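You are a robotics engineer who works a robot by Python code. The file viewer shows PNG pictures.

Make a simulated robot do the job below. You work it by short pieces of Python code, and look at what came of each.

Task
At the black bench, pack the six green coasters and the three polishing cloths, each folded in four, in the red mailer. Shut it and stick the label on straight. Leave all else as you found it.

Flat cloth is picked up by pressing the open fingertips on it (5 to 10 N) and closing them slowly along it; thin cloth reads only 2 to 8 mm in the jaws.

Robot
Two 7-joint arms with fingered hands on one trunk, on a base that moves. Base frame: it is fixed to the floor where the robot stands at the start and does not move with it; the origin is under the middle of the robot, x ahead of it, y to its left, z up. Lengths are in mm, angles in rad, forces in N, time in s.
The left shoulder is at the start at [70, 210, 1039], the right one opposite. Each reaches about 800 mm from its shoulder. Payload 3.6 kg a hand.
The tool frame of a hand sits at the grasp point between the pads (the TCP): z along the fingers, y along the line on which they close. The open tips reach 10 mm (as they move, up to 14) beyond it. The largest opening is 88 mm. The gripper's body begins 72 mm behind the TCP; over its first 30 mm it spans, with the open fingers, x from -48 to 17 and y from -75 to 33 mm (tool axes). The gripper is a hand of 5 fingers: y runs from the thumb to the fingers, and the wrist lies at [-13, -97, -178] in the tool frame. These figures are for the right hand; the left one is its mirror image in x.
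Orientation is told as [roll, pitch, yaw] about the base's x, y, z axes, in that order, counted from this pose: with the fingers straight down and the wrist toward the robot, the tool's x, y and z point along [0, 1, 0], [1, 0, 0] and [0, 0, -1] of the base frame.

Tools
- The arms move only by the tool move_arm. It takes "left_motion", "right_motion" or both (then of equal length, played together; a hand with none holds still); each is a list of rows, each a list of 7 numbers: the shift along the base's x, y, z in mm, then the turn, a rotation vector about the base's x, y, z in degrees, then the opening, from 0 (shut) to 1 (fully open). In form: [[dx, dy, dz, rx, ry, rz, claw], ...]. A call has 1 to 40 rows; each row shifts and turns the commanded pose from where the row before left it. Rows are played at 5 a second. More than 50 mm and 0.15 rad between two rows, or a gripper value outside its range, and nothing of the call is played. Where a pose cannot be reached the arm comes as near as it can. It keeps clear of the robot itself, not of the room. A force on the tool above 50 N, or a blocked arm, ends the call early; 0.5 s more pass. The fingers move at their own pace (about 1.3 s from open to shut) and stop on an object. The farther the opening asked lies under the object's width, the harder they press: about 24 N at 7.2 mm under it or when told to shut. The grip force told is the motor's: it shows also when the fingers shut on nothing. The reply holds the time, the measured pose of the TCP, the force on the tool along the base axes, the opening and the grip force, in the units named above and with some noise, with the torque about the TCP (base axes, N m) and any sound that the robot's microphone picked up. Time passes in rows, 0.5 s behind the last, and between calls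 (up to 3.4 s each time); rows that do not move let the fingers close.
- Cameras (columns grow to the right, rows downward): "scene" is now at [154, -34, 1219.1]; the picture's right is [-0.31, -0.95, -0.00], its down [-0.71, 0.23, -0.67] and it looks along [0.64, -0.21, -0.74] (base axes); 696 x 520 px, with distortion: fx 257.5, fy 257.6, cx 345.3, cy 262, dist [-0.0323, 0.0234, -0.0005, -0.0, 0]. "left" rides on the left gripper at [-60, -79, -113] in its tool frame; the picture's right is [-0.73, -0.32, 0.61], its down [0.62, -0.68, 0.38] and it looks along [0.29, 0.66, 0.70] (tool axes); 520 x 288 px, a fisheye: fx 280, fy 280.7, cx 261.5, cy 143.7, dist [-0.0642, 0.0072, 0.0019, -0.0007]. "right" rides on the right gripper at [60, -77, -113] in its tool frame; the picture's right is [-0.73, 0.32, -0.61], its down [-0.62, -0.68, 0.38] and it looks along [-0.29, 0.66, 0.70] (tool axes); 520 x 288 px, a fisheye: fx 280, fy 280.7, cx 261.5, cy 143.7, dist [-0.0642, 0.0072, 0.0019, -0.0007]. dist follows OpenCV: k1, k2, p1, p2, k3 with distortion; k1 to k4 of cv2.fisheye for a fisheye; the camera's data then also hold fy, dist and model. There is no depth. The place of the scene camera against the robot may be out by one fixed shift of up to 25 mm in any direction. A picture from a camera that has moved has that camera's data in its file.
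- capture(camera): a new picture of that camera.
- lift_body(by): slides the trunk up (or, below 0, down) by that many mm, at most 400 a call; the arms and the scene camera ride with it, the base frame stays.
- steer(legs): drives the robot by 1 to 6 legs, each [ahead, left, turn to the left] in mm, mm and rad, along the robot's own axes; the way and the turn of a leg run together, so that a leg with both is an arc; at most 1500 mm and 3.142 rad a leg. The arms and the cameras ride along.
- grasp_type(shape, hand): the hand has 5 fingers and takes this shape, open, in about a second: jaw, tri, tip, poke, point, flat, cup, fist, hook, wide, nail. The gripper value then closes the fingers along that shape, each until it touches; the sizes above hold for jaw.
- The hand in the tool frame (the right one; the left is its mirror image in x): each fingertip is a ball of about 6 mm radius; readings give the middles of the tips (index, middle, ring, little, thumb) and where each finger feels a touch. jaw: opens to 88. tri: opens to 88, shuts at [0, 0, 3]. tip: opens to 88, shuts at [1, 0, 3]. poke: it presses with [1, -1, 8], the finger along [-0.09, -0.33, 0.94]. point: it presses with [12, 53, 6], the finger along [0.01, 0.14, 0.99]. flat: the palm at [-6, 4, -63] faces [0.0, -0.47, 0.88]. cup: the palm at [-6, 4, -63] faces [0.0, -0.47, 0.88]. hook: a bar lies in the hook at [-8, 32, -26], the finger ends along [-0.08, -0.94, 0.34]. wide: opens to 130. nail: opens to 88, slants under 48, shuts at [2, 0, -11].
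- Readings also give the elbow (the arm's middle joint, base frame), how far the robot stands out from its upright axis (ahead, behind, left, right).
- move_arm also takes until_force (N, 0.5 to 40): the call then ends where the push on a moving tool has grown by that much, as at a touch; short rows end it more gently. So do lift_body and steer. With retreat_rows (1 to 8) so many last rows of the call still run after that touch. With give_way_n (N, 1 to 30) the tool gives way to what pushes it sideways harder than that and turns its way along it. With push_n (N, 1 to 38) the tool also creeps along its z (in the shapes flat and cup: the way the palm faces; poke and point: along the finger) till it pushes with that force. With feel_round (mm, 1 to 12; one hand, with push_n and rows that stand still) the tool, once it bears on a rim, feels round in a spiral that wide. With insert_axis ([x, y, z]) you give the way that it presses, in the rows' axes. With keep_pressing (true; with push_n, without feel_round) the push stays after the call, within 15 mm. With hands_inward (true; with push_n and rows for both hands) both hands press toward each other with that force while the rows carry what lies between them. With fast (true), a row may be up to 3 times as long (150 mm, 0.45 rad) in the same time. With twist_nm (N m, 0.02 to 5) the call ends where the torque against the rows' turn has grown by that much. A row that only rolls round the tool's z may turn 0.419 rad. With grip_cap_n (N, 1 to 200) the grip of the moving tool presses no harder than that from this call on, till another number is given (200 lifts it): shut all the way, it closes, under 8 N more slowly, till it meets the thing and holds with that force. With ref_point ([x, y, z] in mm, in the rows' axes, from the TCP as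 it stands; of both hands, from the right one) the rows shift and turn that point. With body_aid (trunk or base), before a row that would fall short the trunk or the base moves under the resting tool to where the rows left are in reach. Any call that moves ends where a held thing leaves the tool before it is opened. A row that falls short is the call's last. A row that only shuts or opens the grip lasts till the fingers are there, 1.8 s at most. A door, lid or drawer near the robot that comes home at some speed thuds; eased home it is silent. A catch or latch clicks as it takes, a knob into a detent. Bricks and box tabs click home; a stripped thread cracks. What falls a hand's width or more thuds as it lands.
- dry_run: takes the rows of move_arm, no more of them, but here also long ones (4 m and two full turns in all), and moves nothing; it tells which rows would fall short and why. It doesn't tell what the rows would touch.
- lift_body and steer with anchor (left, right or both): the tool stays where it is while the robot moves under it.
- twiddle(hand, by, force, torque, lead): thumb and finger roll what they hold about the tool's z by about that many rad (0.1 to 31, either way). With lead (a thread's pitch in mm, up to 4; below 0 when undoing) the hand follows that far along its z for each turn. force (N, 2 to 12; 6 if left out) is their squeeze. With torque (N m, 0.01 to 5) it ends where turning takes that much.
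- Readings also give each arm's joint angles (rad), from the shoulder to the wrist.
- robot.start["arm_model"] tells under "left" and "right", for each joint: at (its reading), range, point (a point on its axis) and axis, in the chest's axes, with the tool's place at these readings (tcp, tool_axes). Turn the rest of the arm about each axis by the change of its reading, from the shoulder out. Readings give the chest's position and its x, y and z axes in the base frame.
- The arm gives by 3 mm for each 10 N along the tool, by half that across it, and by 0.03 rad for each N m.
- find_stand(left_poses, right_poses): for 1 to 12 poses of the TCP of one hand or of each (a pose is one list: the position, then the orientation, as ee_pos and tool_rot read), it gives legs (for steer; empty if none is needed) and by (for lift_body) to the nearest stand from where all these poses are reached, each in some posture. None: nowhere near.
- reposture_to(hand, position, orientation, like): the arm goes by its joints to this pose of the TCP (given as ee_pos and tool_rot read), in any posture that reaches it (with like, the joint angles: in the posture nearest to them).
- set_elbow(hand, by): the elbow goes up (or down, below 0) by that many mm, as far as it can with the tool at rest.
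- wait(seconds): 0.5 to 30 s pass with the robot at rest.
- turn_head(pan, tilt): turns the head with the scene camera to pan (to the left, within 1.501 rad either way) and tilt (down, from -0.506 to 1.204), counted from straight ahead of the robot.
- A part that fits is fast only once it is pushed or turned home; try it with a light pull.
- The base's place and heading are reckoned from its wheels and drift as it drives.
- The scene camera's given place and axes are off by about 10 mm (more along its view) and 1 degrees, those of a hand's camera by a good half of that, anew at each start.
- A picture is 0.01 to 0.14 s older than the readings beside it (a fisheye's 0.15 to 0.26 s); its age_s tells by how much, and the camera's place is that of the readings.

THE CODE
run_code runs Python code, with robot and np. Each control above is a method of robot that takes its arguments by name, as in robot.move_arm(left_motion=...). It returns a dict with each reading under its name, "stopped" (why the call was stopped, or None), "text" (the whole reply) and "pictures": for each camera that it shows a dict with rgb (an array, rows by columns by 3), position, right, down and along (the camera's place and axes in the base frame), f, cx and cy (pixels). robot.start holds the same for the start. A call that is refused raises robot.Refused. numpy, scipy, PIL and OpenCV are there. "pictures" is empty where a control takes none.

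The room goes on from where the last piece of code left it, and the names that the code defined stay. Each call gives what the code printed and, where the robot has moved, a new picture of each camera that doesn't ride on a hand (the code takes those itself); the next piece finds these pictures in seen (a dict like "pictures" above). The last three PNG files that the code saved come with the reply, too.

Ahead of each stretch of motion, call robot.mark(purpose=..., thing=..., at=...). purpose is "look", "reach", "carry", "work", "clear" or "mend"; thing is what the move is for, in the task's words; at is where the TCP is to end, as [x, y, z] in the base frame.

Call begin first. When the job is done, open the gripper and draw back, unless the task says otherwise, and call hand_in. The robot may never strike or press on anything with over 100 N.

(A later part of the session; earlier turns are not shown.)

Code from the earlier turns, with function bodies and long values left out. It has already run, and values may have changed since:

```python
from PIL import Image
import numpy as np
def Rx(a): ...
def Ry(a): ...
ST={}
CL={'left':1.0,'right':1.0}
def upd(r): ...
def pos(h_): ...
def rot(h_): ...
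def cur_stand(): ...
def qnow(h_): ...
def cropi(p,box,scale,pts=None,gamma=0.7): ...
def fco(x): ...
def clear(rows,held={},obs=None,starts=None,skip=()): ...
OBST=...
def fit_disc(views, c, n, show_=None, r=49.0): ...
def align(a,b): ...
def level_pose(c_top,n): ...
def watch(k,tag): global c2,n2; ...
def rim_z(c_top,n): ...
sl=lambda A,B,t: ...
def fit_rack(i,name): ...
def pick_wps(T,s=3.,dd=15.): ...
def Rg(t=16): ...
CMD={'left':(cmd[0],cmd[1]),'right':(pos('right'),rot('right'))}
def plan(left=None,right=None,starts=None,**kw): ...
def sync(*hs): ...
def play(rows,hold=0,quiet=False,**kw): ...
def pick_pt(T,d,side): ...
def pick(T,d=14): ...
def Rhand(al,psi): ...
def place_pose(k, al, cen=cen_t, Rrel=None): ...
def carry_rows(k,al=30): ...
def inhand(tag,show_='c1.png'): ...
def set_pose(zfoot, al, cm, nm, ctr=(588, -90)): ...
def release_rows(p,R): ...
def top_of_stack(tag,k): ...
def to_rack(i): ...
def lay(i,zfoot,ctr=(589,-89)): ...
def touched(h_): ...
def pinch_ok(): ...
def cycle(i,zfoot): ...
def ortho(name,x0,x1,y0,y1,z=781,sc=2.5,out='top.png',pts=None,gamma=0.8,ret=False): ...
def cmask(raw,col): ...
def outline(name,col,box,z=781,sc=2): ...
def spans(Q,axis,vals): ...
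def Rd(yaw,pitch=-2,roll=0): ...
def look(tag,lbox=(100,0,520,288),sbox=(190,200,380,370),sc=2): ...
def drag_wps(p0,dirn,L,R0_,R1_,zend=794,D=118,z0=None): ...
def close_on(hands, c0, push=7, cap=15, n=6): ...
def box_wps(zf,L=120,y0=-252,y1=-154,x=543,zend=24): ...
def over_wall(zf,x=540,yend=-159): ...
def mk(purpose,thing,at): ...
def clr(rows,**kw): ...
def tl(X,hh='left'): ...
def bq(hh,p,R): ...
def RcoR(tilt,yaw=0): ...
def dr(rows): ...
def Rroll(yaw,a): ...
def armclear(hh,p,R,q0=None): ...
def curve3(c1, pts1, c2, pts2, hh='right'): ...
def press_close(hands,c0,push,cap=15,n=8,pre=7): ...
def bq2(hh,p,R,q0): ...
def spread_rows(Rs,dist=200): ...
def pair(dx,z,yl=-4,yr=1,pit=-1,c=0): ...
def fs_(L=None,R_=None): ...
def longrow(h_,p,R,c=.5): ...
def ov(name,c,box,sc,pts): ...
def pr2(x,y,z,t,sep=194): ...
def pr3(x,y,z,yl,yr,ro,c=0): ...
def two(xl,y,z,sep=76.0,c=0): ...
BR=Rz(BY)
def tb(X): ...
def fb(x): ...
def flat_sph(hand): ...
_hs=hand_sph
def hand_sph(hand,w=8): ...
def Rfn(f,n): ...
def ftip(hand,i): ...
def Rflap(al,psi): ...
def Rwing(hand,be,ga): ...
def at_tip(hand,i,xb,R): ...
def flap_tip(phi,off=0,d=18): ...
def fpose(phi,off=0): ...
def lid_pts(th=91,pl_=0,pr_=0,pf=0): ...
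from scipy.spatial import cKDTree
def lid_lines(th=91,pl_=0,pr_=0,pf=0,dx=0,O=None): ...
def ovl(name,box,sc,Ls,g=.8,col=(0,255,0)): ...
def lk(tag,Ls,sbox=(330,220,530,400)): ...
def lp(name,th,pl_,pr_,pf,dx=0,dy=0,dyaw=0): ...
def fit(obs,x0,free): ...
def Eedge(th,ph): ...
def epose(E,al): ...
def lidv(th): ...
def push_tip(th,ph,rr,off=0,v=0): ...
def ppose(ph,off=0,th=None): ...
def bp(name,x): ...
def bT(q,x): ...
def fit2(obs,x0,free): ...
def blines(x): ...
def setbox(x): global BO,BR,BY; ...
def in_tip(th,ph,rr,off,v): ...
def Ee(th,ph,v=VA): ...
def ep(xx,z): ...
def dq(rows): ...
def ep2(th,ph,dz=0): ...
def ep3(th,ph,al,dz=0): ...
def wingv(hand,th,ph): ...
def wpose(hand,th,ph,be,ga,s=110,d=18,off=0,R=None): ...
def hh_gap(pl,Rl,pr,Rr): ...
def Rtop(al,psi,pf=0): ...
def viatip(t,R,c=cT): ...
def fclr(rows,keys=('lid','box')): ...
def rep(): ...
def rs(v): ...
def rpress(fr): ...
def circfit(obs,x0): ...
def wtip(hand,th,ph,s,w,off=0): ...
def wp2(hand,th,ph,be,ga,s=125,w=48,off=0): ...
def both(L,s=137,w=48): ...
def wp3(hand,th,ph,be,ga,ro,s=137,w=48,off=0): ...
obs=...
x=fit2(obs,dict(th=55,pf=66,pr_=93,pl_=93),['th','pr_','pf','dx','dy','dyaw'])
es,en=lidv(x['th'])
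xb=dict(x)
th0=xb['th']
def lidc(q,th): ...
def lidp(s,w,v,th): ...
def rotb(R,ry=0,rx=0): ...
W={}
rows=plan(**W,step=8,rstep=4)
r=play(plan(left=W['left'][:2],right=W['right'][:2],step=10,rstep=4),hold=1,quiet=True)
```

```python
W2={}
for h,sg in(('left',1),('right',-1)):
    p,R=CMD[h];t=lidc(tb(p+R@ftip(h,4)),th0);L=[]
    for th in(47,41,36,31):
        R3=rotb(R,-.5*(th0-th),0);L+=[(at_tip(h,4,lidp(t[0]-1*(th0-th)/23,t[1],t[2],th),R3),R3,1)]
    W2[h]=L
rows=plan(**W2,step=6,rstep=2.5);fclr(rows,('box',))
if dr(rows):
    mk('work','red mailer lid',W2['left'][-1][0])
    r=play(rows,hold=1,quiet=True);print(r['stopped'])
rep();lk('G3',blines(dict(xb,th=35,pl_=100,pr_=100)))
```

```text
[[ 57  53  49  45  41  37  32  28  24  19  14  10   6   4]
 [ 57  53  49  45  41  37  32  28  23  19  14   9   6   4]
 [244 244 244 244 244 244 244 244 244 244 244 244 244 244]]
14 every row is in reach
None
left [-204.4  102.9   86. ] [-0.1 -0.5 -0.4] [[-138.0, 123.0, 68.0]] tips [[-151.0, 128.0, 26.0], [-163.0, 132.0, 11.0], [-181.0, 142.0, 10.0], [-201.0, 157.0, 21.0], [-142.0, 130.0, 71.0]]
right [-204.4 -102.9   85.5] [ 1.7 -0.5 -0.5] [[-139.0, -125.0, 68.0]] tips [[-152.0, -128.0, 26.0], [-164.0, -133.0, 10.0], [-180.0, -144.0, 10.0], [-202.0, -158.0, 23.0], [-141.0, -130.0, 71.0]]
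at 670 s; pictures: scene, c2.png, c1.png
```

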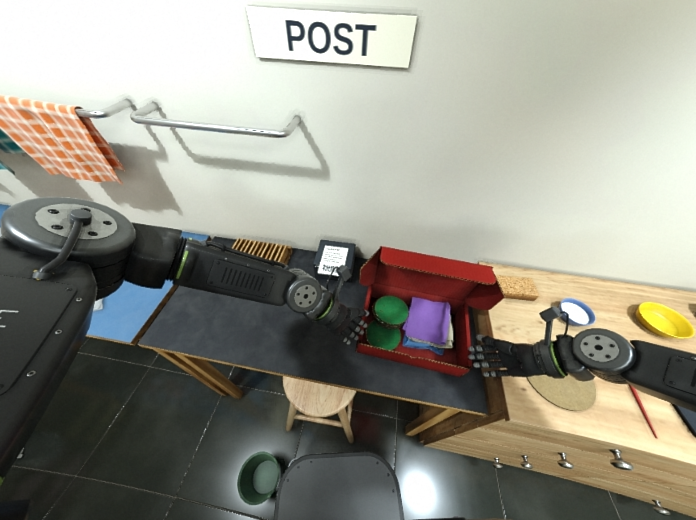

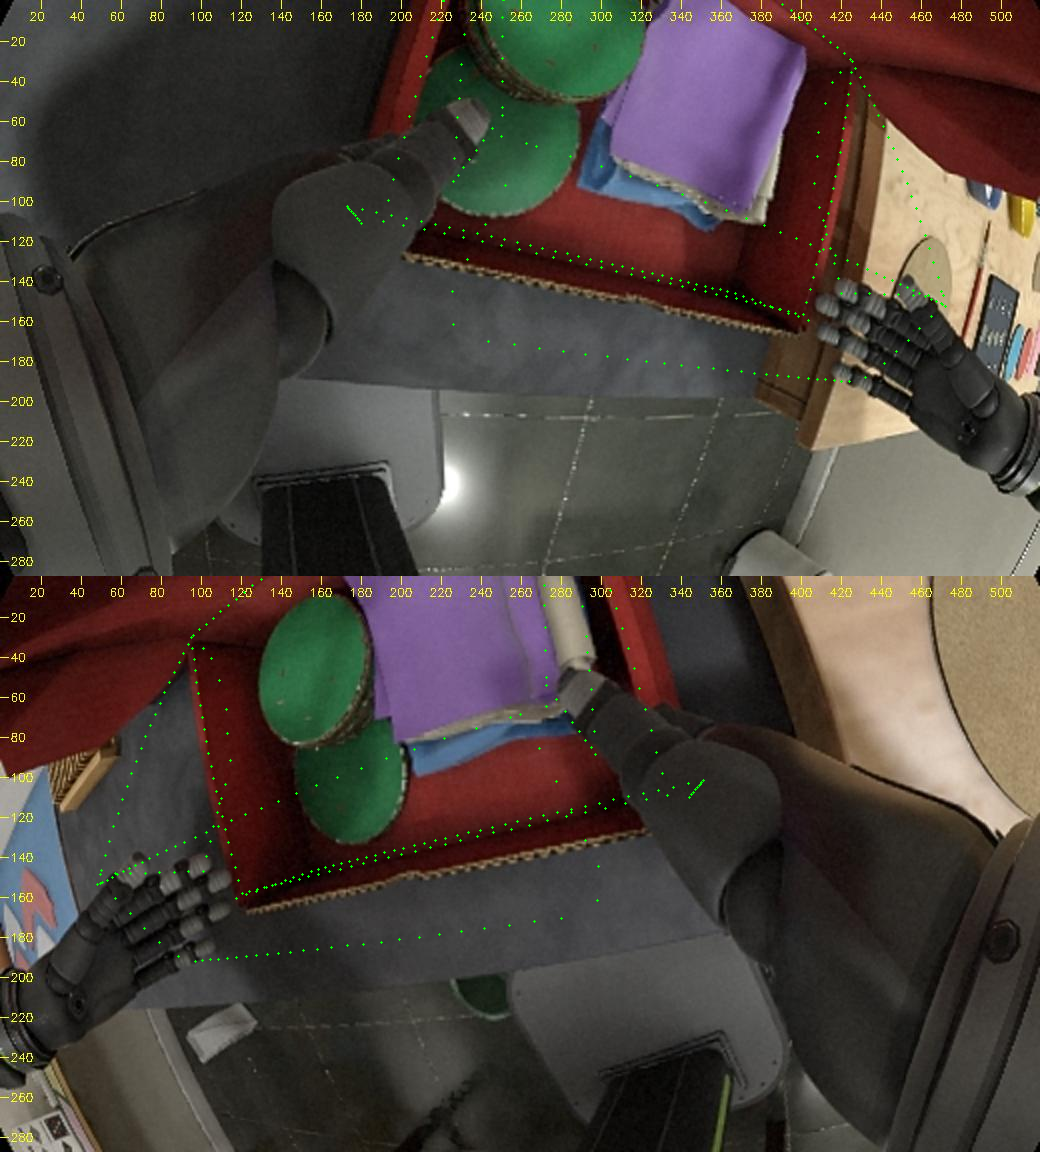

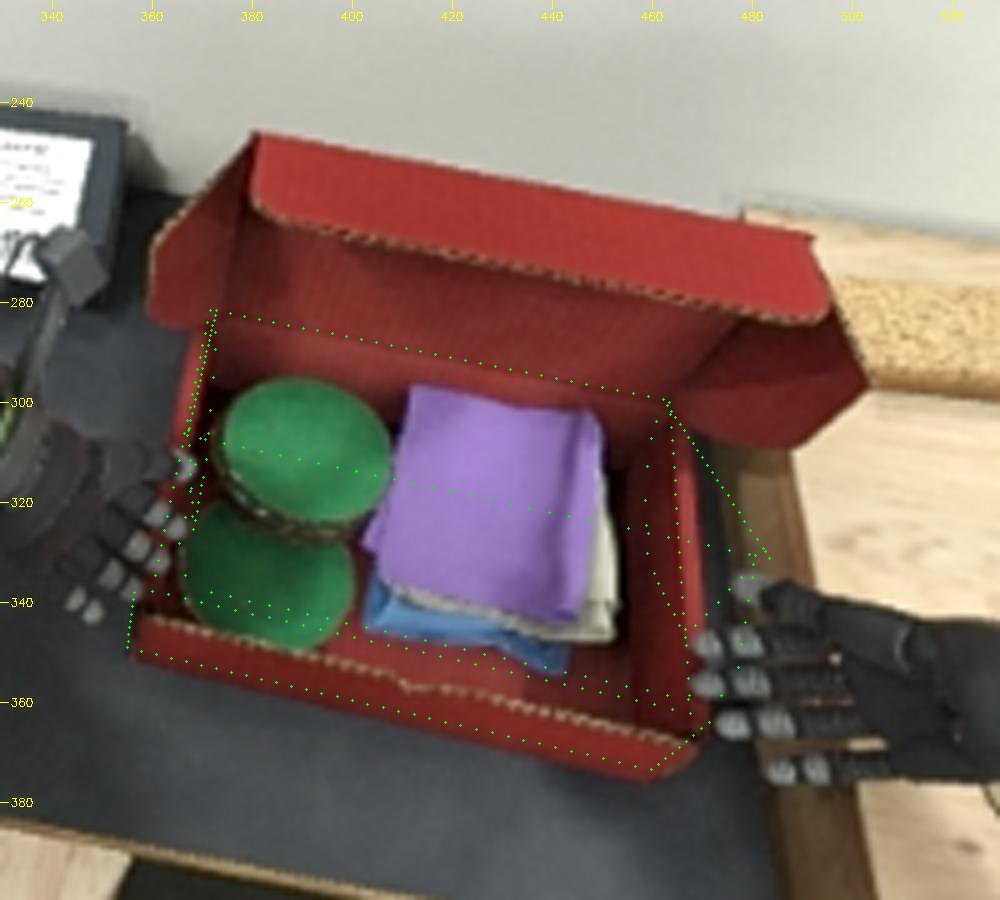

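```python
obs=[('sG3','TL',(380.3,245.8)),('sG3','TR',(492,266.7)),('sG3','wR',(503.5,296.3)),('sG3','wL',(360,267.5)),('sG3','HR',(463.5,301)),('sG3','fL',(381.5,261)),('sG3','fR',(494,283)),('sG3',np.array([-182,-140,-76.]),(461,376)),('sG3',np.array([-182,140,-76.]),(356.3,351.8)),('lG3','HR',(427,31)),('rG3','HL',(95,31))]
x=fit2(obs,dict(th=83,pf=66,pr_=60,pl_=60),['th','pr_','pl_','pf','dx','dy','dyaw']);xb=dict(x);setbox(xb)
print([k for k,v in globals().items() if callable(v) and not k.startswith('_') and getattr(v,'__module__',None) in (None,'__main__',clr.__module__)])
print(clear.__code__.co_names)
```

```text
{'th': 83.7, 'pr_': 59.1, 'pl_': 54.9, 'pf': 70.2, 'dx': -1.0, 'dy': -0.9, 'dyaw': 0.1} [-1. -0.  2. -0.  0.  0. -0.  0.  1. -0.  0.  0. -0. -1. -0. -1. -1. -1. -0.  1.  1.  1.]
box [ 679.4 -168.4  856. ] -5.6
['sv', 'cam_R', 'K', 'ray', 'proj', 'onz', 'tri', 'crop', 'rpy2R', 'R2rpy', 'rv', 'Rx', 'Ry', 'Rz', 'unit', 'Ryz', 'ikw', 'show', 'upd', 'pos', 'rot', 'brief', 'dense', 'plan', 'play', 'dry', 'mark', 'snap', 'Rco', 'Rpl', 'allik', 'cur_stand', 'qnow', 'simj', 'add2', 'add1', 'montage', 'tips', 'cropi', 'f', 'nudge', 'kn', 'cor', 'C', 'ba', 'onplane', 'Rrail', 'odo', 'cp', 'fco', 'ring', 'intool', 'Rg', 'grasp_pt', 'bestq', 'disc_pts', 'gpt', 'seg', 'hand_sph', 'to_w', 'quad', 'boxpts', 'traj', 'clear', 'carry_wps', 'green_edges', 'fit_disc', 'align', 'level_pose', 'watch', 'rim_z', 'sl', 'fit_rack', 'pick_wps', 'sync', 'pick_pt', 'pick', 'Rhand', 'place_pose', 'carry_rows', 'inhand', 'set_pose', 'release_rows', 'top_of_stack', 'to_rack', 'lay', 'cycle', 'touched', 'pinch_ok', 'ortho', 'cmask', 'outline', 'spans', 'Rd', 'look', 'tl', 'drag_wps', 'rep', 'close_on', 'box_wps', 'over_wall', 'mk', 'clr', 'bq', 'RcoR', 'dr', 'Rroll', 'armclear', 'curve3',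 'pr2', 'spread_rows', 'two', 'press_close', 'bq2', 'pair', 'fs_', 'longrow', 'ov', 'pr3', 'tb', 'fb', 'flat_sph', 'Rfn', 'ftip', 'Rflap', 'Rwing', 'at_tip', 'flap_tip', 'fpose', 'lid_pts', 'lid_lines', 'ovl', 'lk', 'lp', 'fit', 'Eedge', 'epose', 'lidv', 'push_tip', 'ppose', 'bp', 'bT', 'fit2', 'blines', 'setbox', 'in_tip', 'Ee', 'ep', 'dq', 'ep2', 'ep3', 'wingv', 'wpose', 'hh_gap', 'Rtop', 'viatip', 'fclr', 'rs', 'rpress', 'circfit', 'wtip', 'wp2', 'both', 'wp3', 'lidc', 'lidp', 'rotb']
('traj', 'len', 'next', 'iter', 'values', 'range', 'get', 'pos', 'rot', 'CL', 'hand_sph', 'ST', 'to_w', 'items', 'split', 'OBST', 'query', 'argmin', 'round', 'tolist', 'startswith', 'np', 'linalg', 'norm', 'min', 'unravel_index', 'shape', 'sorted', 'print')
at 670 s; pictures: none, as the robot has not moved
```

```python
try:
    for c in (0,.5,1): print(c,hand_sph('right',c).round(0)[::4].tolist())
except Exception as e: print(e)
m=robot.start['arm_model']['right'];print([j['range'] for j in m['joints']] if 'joints' in m else m)
```

```text
0 [[10.0, 81.0, -21.0, 6.0], [10.0, 62.0, -35.0, 7.0], [9.0, 43.0, -48.0, 8.0], [9.0, 24.0, -62.0, 9.0], [4.0, -6.0, -82.0, 14.0], [-9.0, 84.0, -20.0, 6.0], [-9.0, 62.0, -35.0, 7.0], [-8.0, 41.0, -51.0, 8.0], [-8.0, 19.0, -66.0, 9.0], [-10.0, -19.0, -90.0, 16.0], [-27.0, 74.0, -29.0, 7.0], [-26.0, 54.0, -42.0, 7.0], [-25.0, 34.0, -56.0, 8.0], [-24.0, 19.0, -66.0, 11.0], [-20.0, -32.0, -98.0, 18.0], [-44.0, 54.0, -39.0, 7.0], [-42.0, 40.0, -49.0, 8.0], [-40.0, 26.0, -60.0, 9.0], [-37.0, 6.0, -74.0, 13.0], [34.0, 48.0, -40.0, 6.0], [29.0, 18.0, -59.0, 9.0], [25.0, -12.0, -79.0, 11.0], [-13.0, -50.0, -115.0, 36.0], [20.0, -62.0, -130.0, 8.0], [64.0, -84.0, -122.0, 20.0]]
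0.5 [[10.0, 81.0, -21.0, 6.0], [10.0, 62.0, -35.0, 7.0], [9.0, 43.0, -48.0, 8.0], [9.0, 24.0, -62.0, 9.0], [4.0, -6.0, -82.0, 14.0], [-9.0, 84.0, -20.0, 6.0], [-9.0, 62.0, -35.0, 7.0], [-8.0, 41.0, -51.0, 8.0], [-8.0, 19.0, -66.0, 9.0], [-10.0, -19.0, -90.0, 16.0], [-27.0, 74.0, -29.0, 7.0], [-26.0, 54.0, -42.0, 7.0], [-25.0, 34.0, -56.0, 8.0], [-24.0, 19.0, -66.0, 11.0], [-20.0, -32.0, -98.0, 18.0], [-44.0, 54.0, -39.0, 7.0], [-42.0, 40.0, -49.0, 8.0], [-40.0, 26.0, -60.0, 9.0], [-37.0, 6.0, -74.0, 13.0], [34.0, 48.0, -40.0, 6.0], [29.0, 18.0, -59.0, 9.0], [25.0, -12.0, -79.0, 11.0], [-13.0, -50.0, -115.0, 36.0], [20.0, -62.0, -130.0, 8.0], [64.0, -84.0, -122.0, 20.0]]
1 [[10.0, 81.0, -21.0, 6.0], [10.0, 62.0, -35.0, 7.0], [9.0, 43.0, -48.0, 8.0], [9.0, 24.0, -62.0, 9.0], [4.0, -6.0, -82.0, 14.0], [-9.0, 84.0, -20.0, 6.0], [-9.0, 62.0, -35.0, 7.0], [-8.0, 41.0, -51.0, 8.0], [-8.0, 19.0, -66.0, 9.0], [-10.0, -19.0, -90.0, 16.0], [-27.0, 74.0, -29.0, 7.0], [-26.0, 54.0, -42.0, 7.0], [-25.0, 34.0, -56.0, 8.0], [-24.0, 19.0, -66.0, 11.0], [-20.0, -32.0, -98.0, 18.0], [-44.0, 54.0, -39.0, 7.0], [-42.0, 40.0, -49.0, 8.0], [-40.0, 26.0, -60.0, 9.0], [-37.0, 6.0, -74.0, 13.0], [34.0, 48.0, -40.0, 6.0], [29.0, 18.0, -59.0, 9.0], [25.0, -12.0, -79.0, 11.0], [-13.0, -50.0, -115.0, 36.0], [20.0, -62.0, -130.0, 8.0], [64.0, -84.0, -122.0, 20.0]]
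{'at': [0.52849, 1.47445, -0.27489, 2.20383, 1.25297, -1.31685, 0.68033], 'range': [[-1.15192, 2.96706], [-0.40143, 2.56563], [-2.56563, 2.56563], [0.03491, 2.51327], [-2.86234, 2.86234], [-1.41372, 1.41372], [-3.00197, 3.00197]], 'point': [[67.4, -141.1, 0.5], [67.4, -209.0, 0.6], [71.9, -300.6, -7.0], [110.5, -513.6, -17.1], [198.3, -479.7, 9.0], [346.9, -358.8, 59.2], [380.2, -358.9, 15.4]], 'axis': [[0.0, -1.0, 0.0012], [-0.8623, -0.0006, -0.5064], [0.0487, -0.9955, -0.0817], [-0.2511, -0.0914, 0.9636], [0.7506, 0.6102, 0.2535], [0.5021, -0.7761, 0.3815], [0.6043, -0.0007, -0.7967]], 'slides': [False, False, False, False, False, False, False], 'tcp': [444.3, -346.4, -118.4], 'tool_axes': [[-0.0012, 1.0, -0.0017], [1.0, 0.0012, 0.0032], [0.0032, -0.0017, -1.0]]}
at 670 s; pictures: none, as the robot has not moved
```

```python
print(_hs('right',42).round(0).tolist())
def jt(hand,c):  # nominal jaw tips: index, middle, thumb
    m=np.array([-1,1,1] if hand=='left' else [1,1,1]);zz=3+4*np.sin(np.pi*c)
    return np.array([5,6+43*c,zz])*m,np.array([-9,6+44*c,zz])*m,np.array([0,-7-43*c,zz])*m
def corner(hand,th,T,I,lam):
    """thumb at T, index at I (lid coords s,w,|v|); lam = turn about the T-I line, 0: fingers point to the hinge, >0: hand leans outboard/behind"""
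    sg=1 if hand=='left' else -1;es,en=lidv(th)
    Tb=lidp(T[0],T[1],sg*T[2],th);Ib=lidp(I[0],I[1],sg*I[2],th);d=Ib-Tb;L=np.linalg.norm(d);d=d/L
    c=(np.sqrt(L*L-25)-13)/86;i_,m_,t_=jt(hand,c);dt=(i_-t_)/np.linalg.norm(i_-t_)
    z=-es-(-es@d)*d;z/=np.linalg.norm(z);o=np.cross(d,z);o*=np.sign(o@(en+[0,-sg,0]))
    z=np.cos(np.radians(lam))*z+np.sin(np.radians(lam))*o
    A=np.c_[dt,[0,0,1.],np.cross(dt,[0,0,1.])];B=np.c_[d,z,np.cross(d,z)];R=BR@B@A.T
    return (fb(Tb)-R@t_,R,float(c))
def jclr(hand,w,th,pw=95,pf=68):
    S=_hs(hand,88*w[2]);Wd=w[0]+S[:,:3]@w[1].T;far=S[:,2]<-14
    T_=cKDTree(lid_pts(th,pw,pw,pf));return round(float((T_.query(Wd[far])[0]-S[far,3]).min())),round(float((OBST['box'].query(Wd)[0]-S[:,3]).min()))
st=cur_stand()
for th,T,I in[(83,(140,34,134),(150,-9.2,103)),(55,(143,32,134),(143,-9.2,103)),(26,(146,28,134),(136,-9.2,103))]:
    for lam in(0,15,30,45):
        o=[]
        for h in('left','right'):
            w=corner(h,th,T,I,lam);o+=[bq(h,w[0],w[1])]
        print(th,lam,round(w[2],2),jclr('right',w,th),tb(w[0]+w[1]@[-13,-97,-178]).round(0),*o)
```

```text
[[5.0, 26.0, 3.0, 6.0], [5.0, 29.0, -2.0, 6.0], [5.0, 32.0, -8.0, 6.0], [5.0, 32.0, -8.0, 8.0], [5.0, 35.0, -16.0, 8.0], [5.0, 38.0, -24.0, 8.0], [5.0, 38.0, -24.0, 8.0], [5.0, 33.0, -34.0, 9.0], [5.0, 28.0, -43.0, 10.0], [5.0, 23.0, -52.0, 10.0], [5.0, 18.0, -62.0, 11.0], [2.0, 15.0, -64.0, 13.0], [1.0, 3.0, -72.0, 14.0], [-0.0, -8.0, -81.0, 16.0], [-2.0, -20.0, -90.0, 17.0], [-3.0, -32.0, -98.0, 18.0], [-9.0, 26.0, 3.0, 6.0], [-9.0, 29.0, -2.0, 6.0], [-9.0, 32.0, -8.0, 6.0], [-9.0, 32.0, -8.0, 8.0], [-9.0, 35.0, -16.0, 8.0], [-9.0, 38.0, -24.0, 8.0], [-9.0, 38.0, -24.0, 8.0], [-9.0, 33.0, -34.0, 9.0], [-9.0, 28.0, -43.0, 10.0], [-9.0, 23.0, -52.0, 10.0], [-9.0, 18.0, -62.0, 11.0],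 [-10.0, 15.0, -64.0, 13.0], [-10.0, 3.0, -72.0, 14.0], [-11.0, -8.0, -81.0, 16.0], [-11.0, -20.0, -90.0, 17.0], [-11.0, -32.0, -98.0, 18.0], [-23.0, 26.0, 0.0, 6.0], [-23.0, 29.0, -6.0, 6.0], [-23.0, 32.0, -11.0, 6.0], [-23.0, 32.0, -11.0, 8.0], [-23.0, 35.0, -18.0, 8.0], [-23.0, 38.0, -26.0, 8.0], [-23.0, 38.0, -26.0, 8.0], [-23.0, 33.0, -35.0, 9.0], [-23.0, 28.0, -44.0, 10.0], [-23.0, 23.0, -54.0, 10.0], [-23.0, 18.0, -63.0, 11.0], [-23.0, 15.0, -64.0, 13.0], [-22.0, 3.0, -72.0, 14.0], [-21.0, -8.0, -81.0, 16.0], [-21.0, -20.0, -90.0, 17.0], [-20.0, -32.0, -98.0, 18.0], [-36.0, 26.0, -11.0, 6.0], [-36.0, 29.0, -16.0, 6.0], [-36.0, 32.0, -22.0, 6.0], [-36.0, 32.0, -22.0, 8.0], [-36.0, 35.0, -27.0, 8.0], [-36.0, 38.0, -32.0, 8.0], [-36.0, 38.0, -32.0, 8.0], [-36.0, 33.0, -41.0, 9.0], [-36.0, 28.0, -49.0, 10.0], [-36.0, 23.0, -58.0, 10.0], [-36.0, 18.0, -66.0, 11.0], [-34.0, 15.0, -64.0, 13.0], [-33.0, 3.0, -72.0, 14.0], [-31.0, -8.0, -81.0, 16.0], [-29.0, -20.0, -90.0, 17.0], [-28.0, -32.0, -98.0, 18.0], [0.0, -26.0, 1.0, 7.0], [0.0, -30.0, -8.0, 8.0], [0.0, -33.0, -18.0, 8.0], [0.0, -33.0, -18.0, 8.0], [1.0, -36.0, -28.0, 9.0], [1.0, -39.0, -38.0, 11.0], [2.0, -42.0, -48.0, 12.0], [2.0, -42.0, -48.0, 14.0], [1.0, -41.0, -64.0, 17.0], [0.0, -40.0, -80.0, 20.0], [-13.0, -50.0, -115.0, 36.0], [-13.0, -66.0, -136.0, 39.0], [-13.0, -81.0, -157.0, 43.0], [-13.0, -97.0, -178.0, 46.0], [20.0, -62.0, -130.0, 8.0], [33.0, -67.0, -124.0, 8.0], [47.0, -72.0, -119.0, 8.0], [60.0, -77.0, -113.0, 8.0], [64.0, -84.0, -122.0, 20.0]]
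83 0 0.48 (4, 134) [-151. -200.  293.] (0.54, [1.59, 0.2, -2.03, 1.56, 0.53, -0.53, 1.33]) (0.47, [0.64, 1.49, -1.05, 2.05, 0.6, -0.43, 0.83])
83 15 0.48 (8, 134) [-121. -237.  288.] (0.61, [1.53, 0.26, -1.95, 1.44, 1.09, -0.28, 0.83]) (0.64, [0.33, 1.46, -0.69, 1.88, 1.58, -0.34, -0.01])
83 30 0.48 (11, 133) [ -90. -271.  272.] (0.69, [1.27, 0.29, -1.6, 1.25, 1.88, -0.46, -0.1]) (0.5, [0.53, 1.41, -0.9, 1.67, 2.36, -0.51, -0.64])
83 45 0.48 (14, 130) [ -61. -298.  245.] (0.61, [1.14, 0.21, -1.39, 0.99, 2.21, -0.73, -0.45]) (0.59, [0.45, 1.27, -0.73, 1.43, -0.61, 0.83, 2.42])
55 0 0.45 (5, 97) [-258. -182.  219.] (0.53, [0.71, 0.34, -1.32, 1.86, -0.18, -0.88, 0.73]) (0.25, [0.21, 1.53, -1.03, 2.26, -0.68, -0.77, 1.69])
55 15 0.45 (11, 98) [-230. -220.  229.] (0.69, [0.9, 0.44, -1.43, 1.82, 0.14, -0.66, 0.85]) (0.35, [1.02, 1.6, -1.78, 2.16, -0.83, -0.41, 2.06])
55 30 0.45 (15, 98) [-197. -255.  228.] (0.81, [1.15, 0.47, -1.67, 1.71, 0.4, -0.32, 1.01]) (0.51, [0.52, 1.6, -1.24, 2.01, 1.24, 0.21, 0.18])
55 45 0.45 (18, 97) [-161. -285.  216.] (0.65, [1.33, 0.42, -1.92, 1.53, 0.06, 0.09, 1.68]) (0.71, [0.31, 1.54, -0.98, 1.8, 0.23, 0.42, 1.33])
26 0 0.42 (2, 36) [-329. -160.  104.] (0.14, [0.96, 0.25, -2.03, 1.72, -0.8, -1.28, 1.44]) (0.16, [0.18, 1.26, -1.36, 2.07, 1.9, 1.25, -1.42])
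26 15 0.42 (8, 37) [-310. -198.  127.] (0.46, [0.96, 0.39, -1.92, 1.8, -0.76, -0.95, 1.53]) (0.41, [0.28, 1.4, -1.42, 2.09, 1.87, 1.0, -1.13])
26 30 0.42 (11, 37) [-281. -234.  142.] (0.73, [0.26, 0.35, -0.93, 1.79, 0.21, -0.36, 0.05]) (0.49, [0.37, 1.48, -1.45, 2.03, -1.47, -0.75, 2.43])
26 45 0.42 (15, 38) [-246. -267.  146.] (0.82, [0.66, 0.51, -1.32, 1.69, 0.5, -0.17, 0.33]) (0.61, [0.36, 1.5, -1.36, 1.9, 1.21, 0.59, -0.07])
at 670 s; pictures: none, as the robot has not moved
```

```python
sync('left');sync('right')
JT=np.array([[5,49,2],[-9,50,3],[-23,50,0],[-36,48,-16],[0,-50,1.]])
for h in('left','right'):
    m=np.array([-1,1,1] if h=='left' else [1,1,1]);print(h,np.round(qnow(h),2),[tb(pos(h)+rot(h)@(t*m)).round(0).tolist() for t in JT])
def cpath(h,lams):
    sg=1 if h=='left' else -1
    c0=corner(h,83.7,(140,33,133.5),(150,-12,103),lams[0]);out=BR@np.array([0,sg,0.])
    pre=(c0[0]+46*out+BR@[7,0,0],c0[1],c0[2])
    A=[(pre[0]+BR@[-75,sg*25,-12],sl(CMD[h][1],c0[1],.7),.7),(pre[0]+BR@[-12,sg*12,10],c0[1],c0[2]+.08),pre]
    B=[(c0[0]+22*out+BR@[6,0,0],c0[1],c0[2]),c0]
    Cc=[corner(h,th,(140+6*k,33-5*k,133.5),(150-14*k,-9.2,103),lams[0]+(lams[1]-lams[0])*k) for th,k in[(74,.15),(64,.33),(54,.5),(44,.68),(34,.85),(26,1)]]
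    return A,B,Cc
for h,lamsl in(('left',[(30,35),(35,45),(20,30)]),('right',[(30,45),(40,45),(25,35),(35,55)])):
    for lams in lamsl:
        A,B,Cc=cpath(h,lams);rows=plan(**{h:A+B+Cc},step=30);print(h,lams,len(rows[h+'_motion']),dq(rows))
```

```text
left [ 1.53  0.35 -2.2   1.73  2.08 -0.34  1.57] [[-176.0, 106.0, 45.0], [-187.0, 111.0, 38.0], [-197.0, 120.0, 34.0], [-204.0, 139.0, 35.0], [-228.0, 97.0, 129.0]]
right [ 0.5   1.61 -1.26  2.03  2.17 -0.5   1.03] [[-176.0, -105.0, 45.0], [-188.0, -110.0, 38.0], [-198.0, -118.0, 33.0], [-205.0, -138.0, 35.0], [-228.0, -94.0, 128.0]]
left (30, 35) 22 OK
left (35, 45) 21 OK
left (20, 30) 22 OK
right (30, 45) 21 OK
right (40, 45) 21 OK
right (25, 35) 22 OK
right (35, 55) 21 OK
at 670 s; pictures: scene
```

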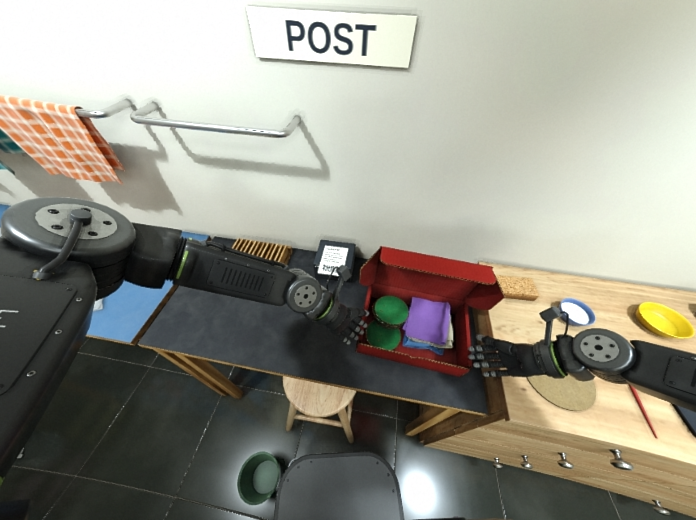

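```python
Al,Bl,Cl=cpath('left',(30,40));Ar,Br,Cr=cpath('right',(32,45))
mk('reach','red mailer lid',Bl[-1][0])
for h in('left','right'):
    r=upd(robot.grasp_type(shape='jaw',hand=h));CL[h]=1
print(ST['left_shape'],ST['right_shape'],ST['left_fingertips'],ST['right_fingertips'])
for A_,sg in((Al,1),(Ar,-1)):
    A_[0]=(A_[0][0]+BR@[0,sg*22,0],A_[0][1],A_[0][2]);A_[1]=(A_[1][0]+BR@[0,sg*10,0],A_[1][1],A_[1][2])
rowsA=plan(left=Al,right=Ar,step=22);dr(rowsA);clr(rowsA)
```

```text
jaw jaw [[-5.6, 49.6, 1.3], [8.3, 49.3, 4.2], [22.8, 49.7, 0.0], [35.7, 47.7, -16.7], [0.2, -51.1, 0.9]] [[6.3, 49.9, 1.9], [-8.8, 53.3, 2.9], [-23.3, 53.2, -0.7], [-38.1, 52.7, -18.6], [6.3, -44.4, 2.6]]
15 every row is in reach
   near ('left', 'lid') 22 mm at row 15 [657.0, 16.0, 997.0]
   near ('right', 'lid') 23 mm at row 15 [667.0, -319.0, 1010.0]
{'l:box': (33, 1), 'l:lid': (22, 15), 'r:box': (33, 1), 'r:lid': (23, 15)}
at 672 s; pictures: scene
```

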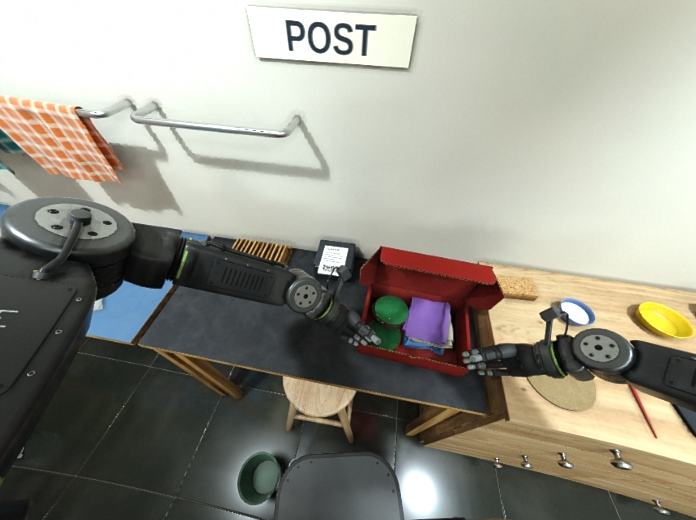

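```python
r=play(rowsA,hold=2,quiet=True);print(r['stopped'])
def repl(th):
    for h in('left','right'):
        print(h,(np.array(ST[h+'_force'])@BR).round(1),'q',np.round(qnow(h),2).tolist(),'touch',[i for i,t in enumerate(ST.get(h+'_touch') or []) if t],'tips(s,w,v)',[lidc(tb(pos(h)+rot(h)@np.array(t)),th).round(0).tolist() for t in ST[h+'_fingertips']])
repl(83.7);print(ST['left_fingertips'],ST['right_fingertips']);lk('H1',blines(xb))
```

```text
None
left [ 0.1 -0.7  0.1] q [1.27, 0.36, -1.57, 1.23, 1.99, -0.52, -0.23] touch [4] tips(s,w,v) [[154.0, -21.0, 150.0], [146.0, -27.0, 162.0], [142.0, -35.0, 171.0], [145.0, -44.0, 184.0], [144.0, 24.0, 182.0]]
right [-0.1 -0.3  0.1] q [0.83, 1.45, -1.23, 1.52, 2.65, -0.63, -0.87] touch [4] tips(s,w,v) [[151.0, -20.0, -151.0], [145.0, -27.0, -162.0], [140.0, -35.0, -172.0], [141.0, -44.0, -186.0], [144.0, 24.0, -183.0]]
[[-5.0, 28.0, 2.5], [10.7, 26.4, 2.5], [22.6, 28.5, 0.1], [35.5, 30.1, -10.5], [0.5, -27.8, 1.6]] [[4.9, 26.8, 4.5], [-9.0, 26.7, 2.4], [-22.8, 28.5, 0.0], [-35.9, 28.6, -10.4], [-0.2, -27.5, 1.2]]
at 676 s; pictures: scene, c2.png, c1.png
```

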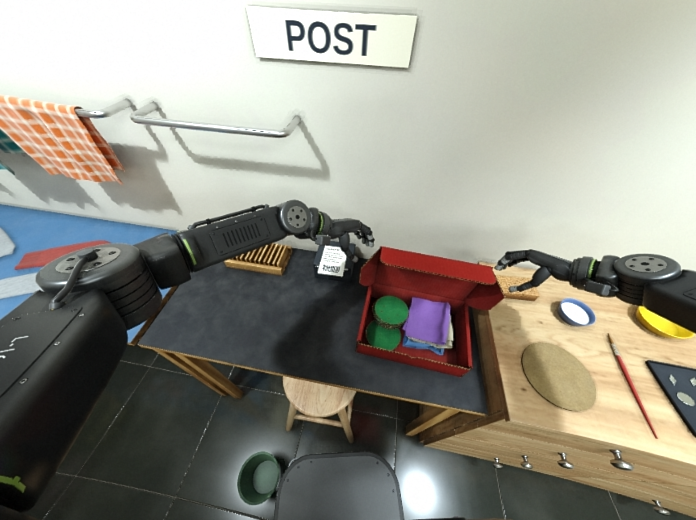

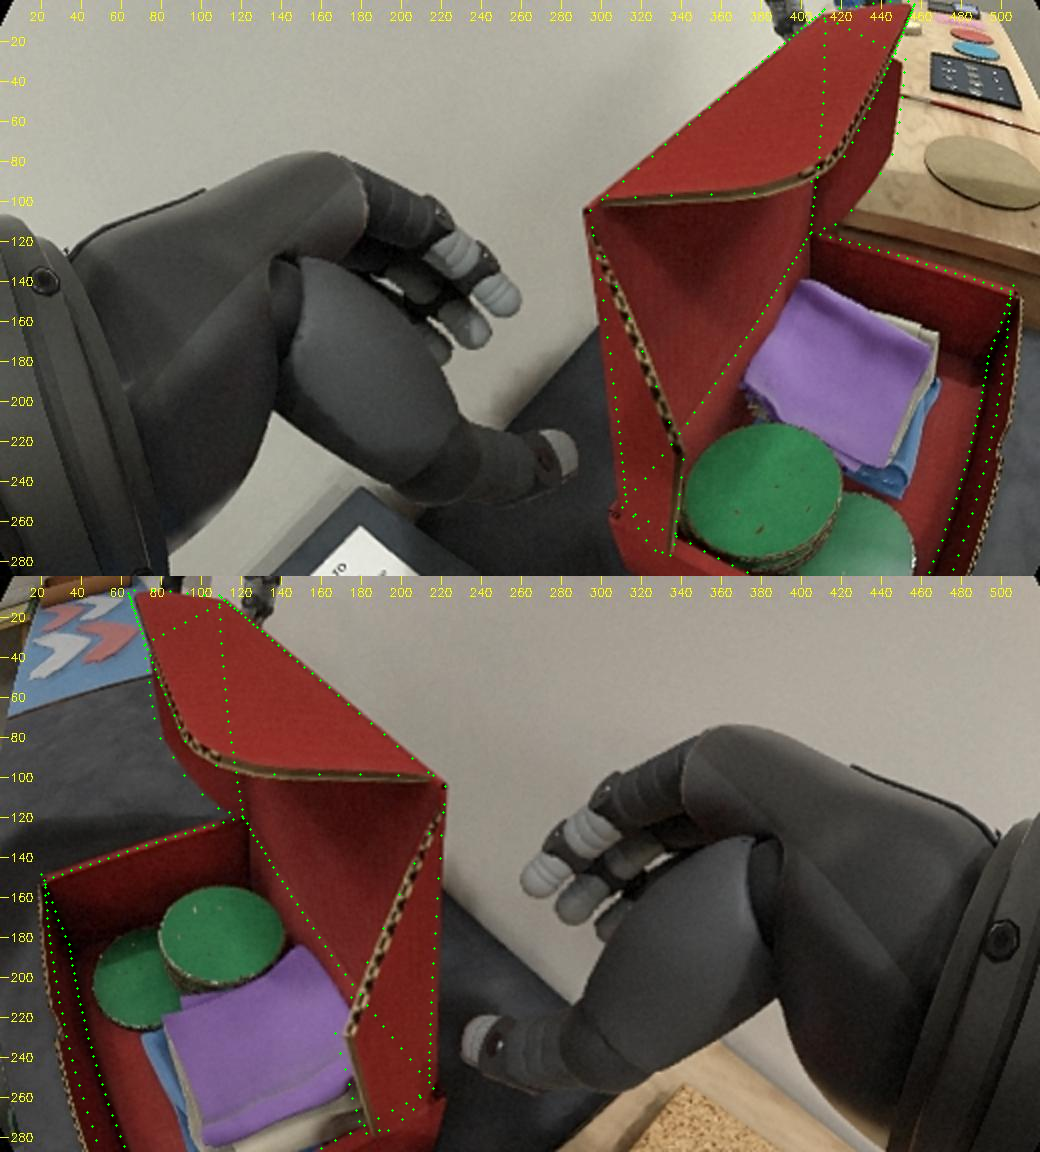

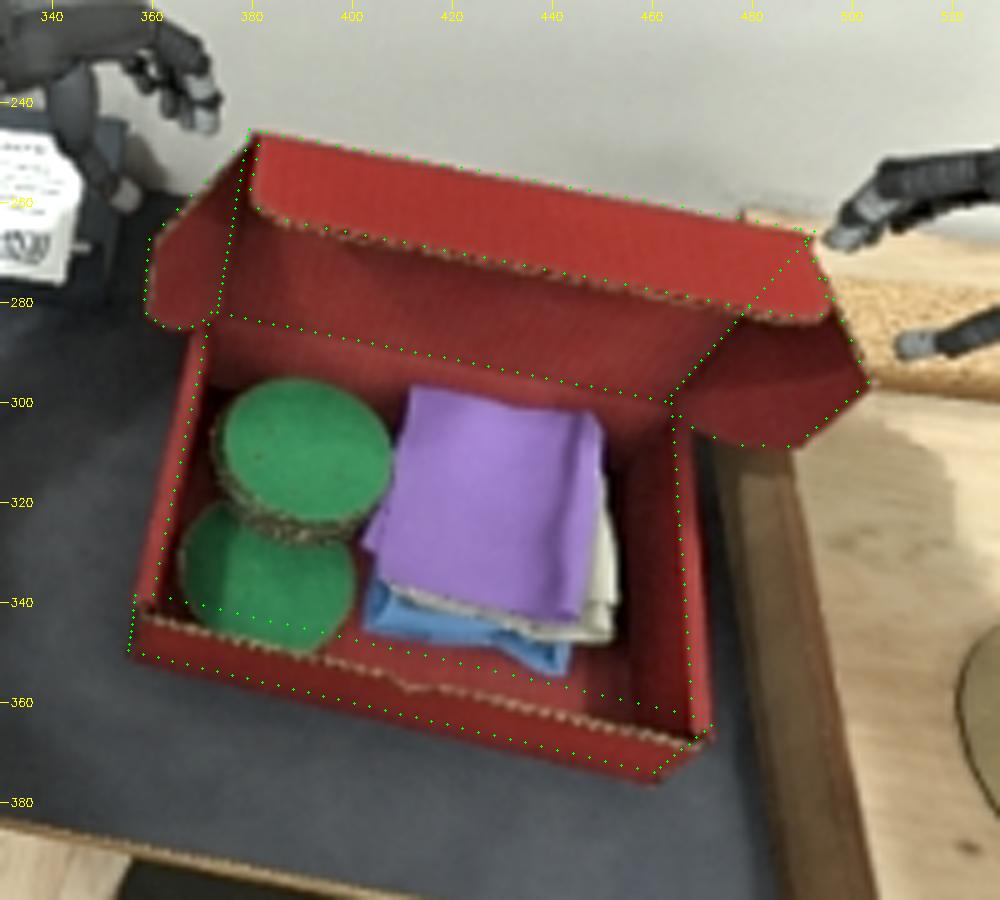

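```python
def jt(hand,c):
    m=np.array([-1,1,1] if hand=='left' else [1,1,1])
    return np.array([5,6+43.5*c,2.7])*m,np.array([-9,6+44*c,2.7])*m,np.array([0,-7-43*c,1.4])*m
def cpath2(h,lams):
    sg=1 if h=='left' else -1
    c0=corner(h,83.7,(140,33,132.5),(150,-11,102),lams[0]);out=BR@np.array([0,sg,0.])
    B=[(c0[0]+22*out+BR@[6,0,0],c0[1],c0[2]),c0]
    Cc=[corner(h,th,(140+6*k,33-3*k,132.5),(150-14*k,-9.2,102),lams[0]+(lams[1]-lams[0])*k) for th,k in[(74,.15),(64,.33),(54,.5),(44,.68),(34,.85),(25,1)]]
    return [(p,R,round(c0[2],3)) for p,R,c in B+Cc]
PL=cpath2('left',(30,40));PR=cpath2('right',(32,45))
print([round(corner('left',25,(146,30,132.5),(136,-9.2,102),40)[2],3),PL[0][2]])
mk('work','red mailer side flaps',PL[1][0])
r=play(plan(left=PL[:2],right=PR[:2],step=7),quiet=True);print(r['stopped']);repl(83.7)
mk('work','red mailer lid',PL[3][0])
r=play(plan(left=PL[2:4],right=PR[2:4],step=7,rstep=3),hold=1,quiet=True);print(r['stopped'])
repl(64);lk('H2',blines(dict(xb,th=64,pl_=93,pr_=93)))
```

```text
[0.435, 0.479]
None
left [ 0.1  1.8 -0.3] q [1.31, 0.28, -1.67, 1.26, 1.94, -0.4, -0.09] touch [4] tips(s,w,v) [[150.0, -11.0, 101.0], [142.0, -19.0, 111.0], [138.0, -27.0, 121.0], [141.0, -36.0, 135.0], [139.0, 33.0, 133.0]]
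right [ 0.3 -2.5 -0.9] q [0.84, 1.42, -1.25, 1.65, 2.54, -0.49, -0.75] touch [4] tips(s,w,v) [[147.0, -11.0, -101.0], [141.0, -18.0, -112.0], [136.0, -27.0, -122.0], [138.0, -36.0, -136.0], [137.0, 33.0, -135.0]]
None
left [1.6 1.4 0.6] q [1.25, 0.42, -1.73, 1.56, 1.12, -0.19, 0.5] touch [4] tips(s,w,v) [[145.0, -11.0, 100.0], [137.0, -18.0, 110.0], [132.0, -26.0, 120.0], [133.0, -36.0, 133.0], [141.0, 33.0, 132.0]]
right [ 0.  -2.3 -0.4] q [-0.27, 1.47, -0.27, 1.84, 2.88, -0.3, -1.33] touch [4] tips(s,w,v) [[141.0, -12.0, -100.0], [135.0, -18.0, -111.0], [129.0, -26.0, -120.0], [129.0, -35.0, -134.0], [141.0, 33.0, -133.0]]
at 681 s; pictures: scene, c2.png, c1.png
```

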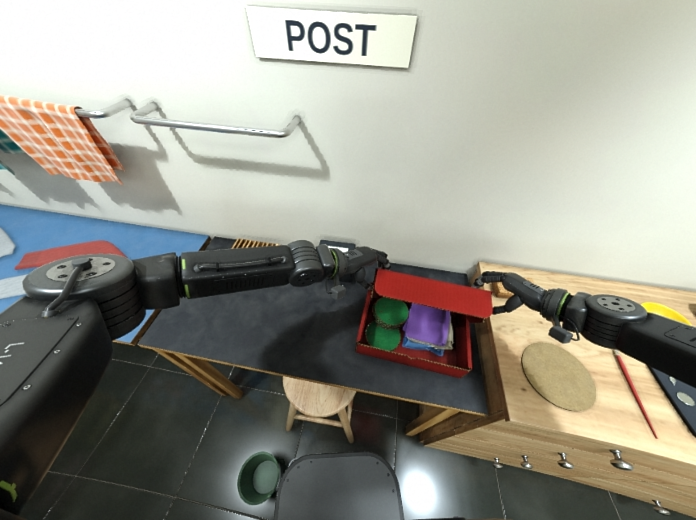

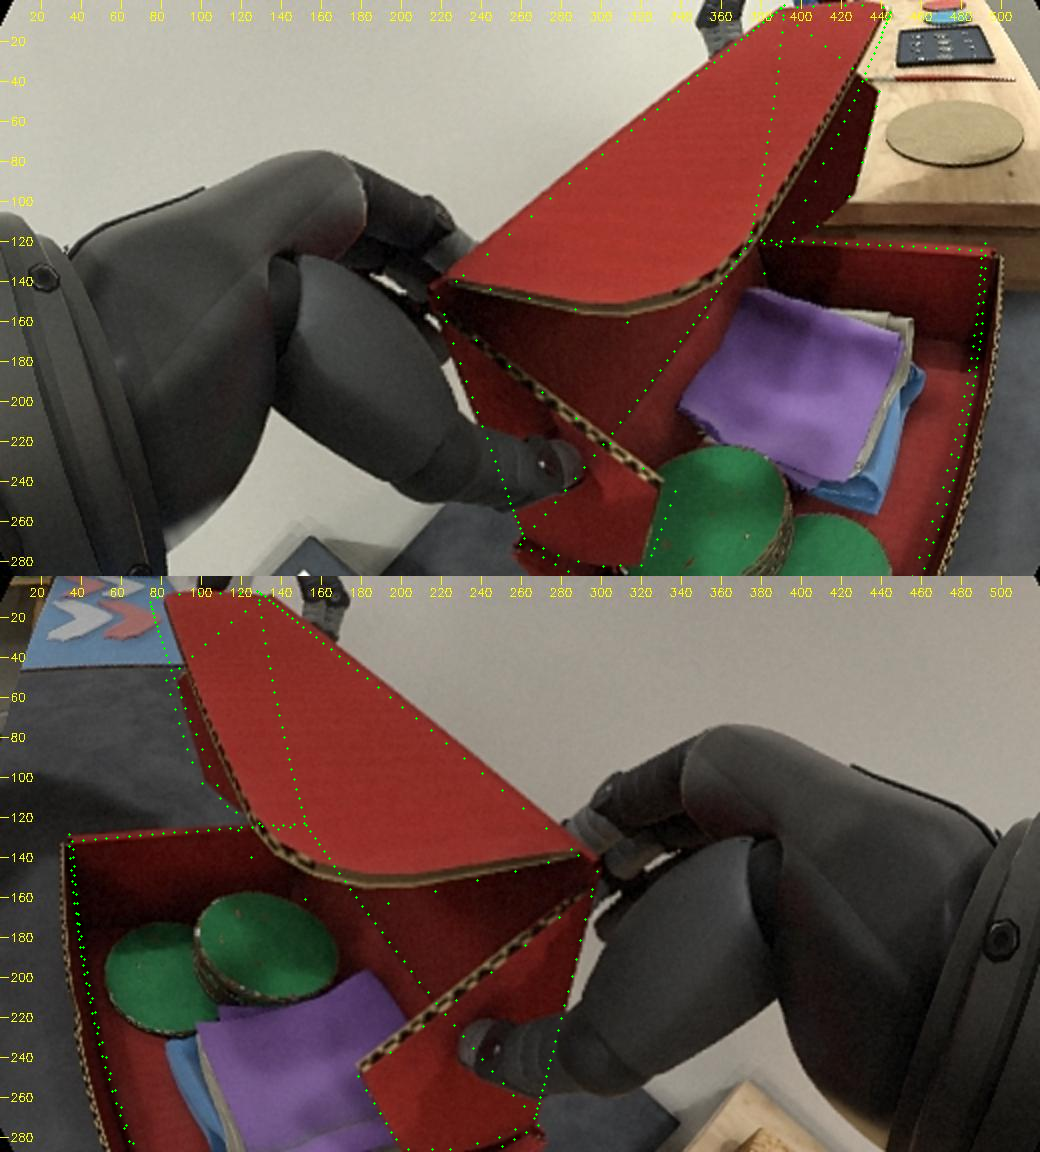

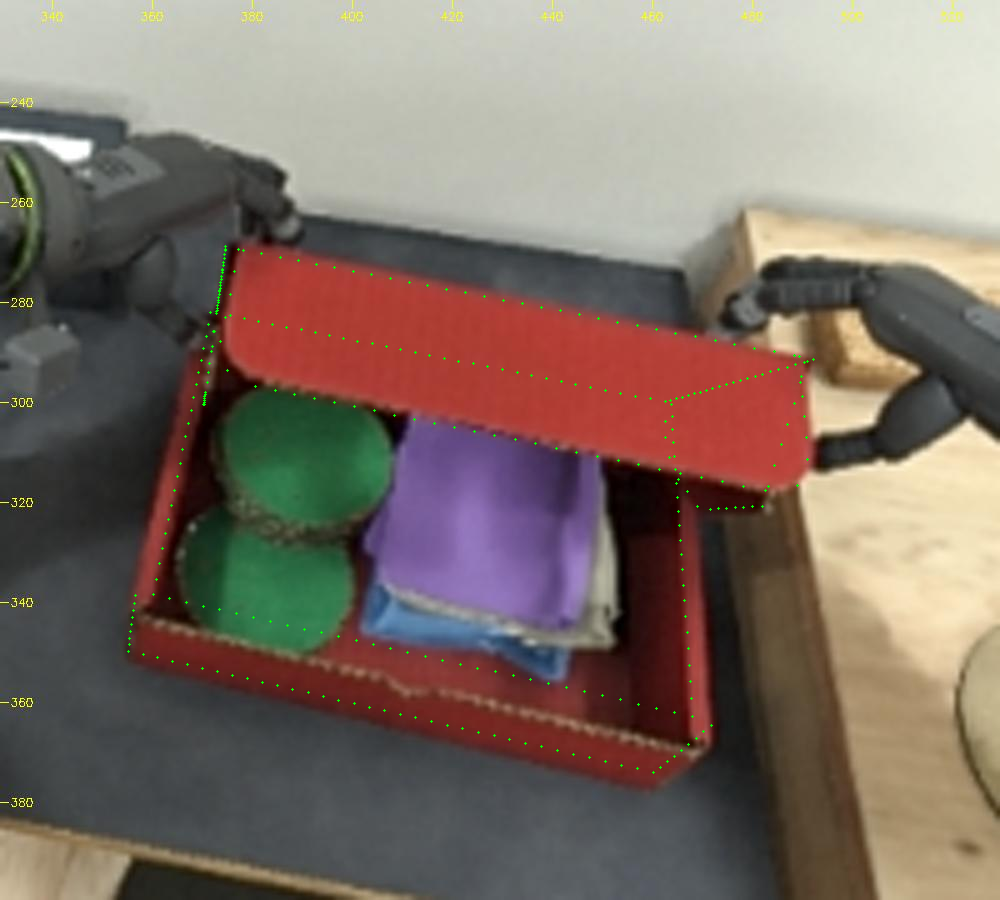

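```python
rows=plan(left=PL[4:],right=PR[4:],step=7,rstep=3);dr(rows)
def rest_(h,lam0,lam1):
    o=[]
    for th,k,j in[(54,.5,.25),(44,.68,.5),(34,.85,.75),(25,1,1)]:
        w=corner(h,th,(140+6*k,33-3*k,132.5),(150-14*k,-9.2,102),lam0+(lam1-lam0)*j);o+=[(w[0],w[1],PL[0][2])]
    return o
for l1 in(20,28,36,45,55): print(l1,dq(plan(right=rest_('right',36.3,l1),step=7,rstep=3)))
```

```text
16 every row is in reach
20 OK
28 OK
36 OK
45 OK
55 OK
at 681 s; pictures: scene
```

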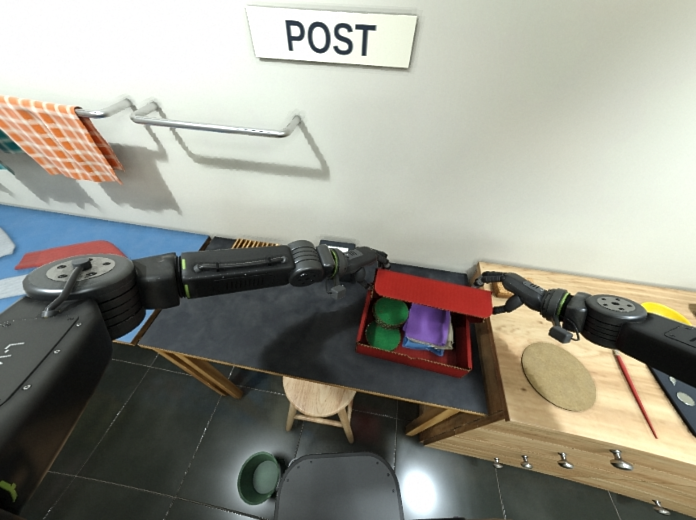

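```python
mk('work','red mailer lid',PL[5][0])
r=play(plan(left=PL[4:6],right=PR[4:6],step=7,rstep=3),quiet=True);print(r['stopped'])
repl(44);lk('H3',blines(dict(xb,th=44,pl_=93,pr_=93)))
```

```text
None
left [0.9 0.5 1.3] q [0.84, 0.49, -1.4, 1.71, 0.56, -0.29, 0.53] touch [0, 4] tips(s,w,v) [[141.0, -11.0, 99.0], [132.0, -16.0, 110.0], [126.0, -24.0, 120.0], [126.0, -34.0, 133.0], [144.0, 34.0, 132.0]]
right [ 0.8 -3.2  0.5] q [-0.64, 1.13, 0.14, 1.92, 2.51, -0.31, -1.38] touch [4] tips(s,w,v) [[138.0, -10.0, -100.0], [130.0, -16.0, -111.0], [123.0, -23.0, -120.0], [122.0, -32.0, -135.0], [142.0, 33.0, -133.0]]
at 683 s; pictures: scene, c2.png, c1.png
```

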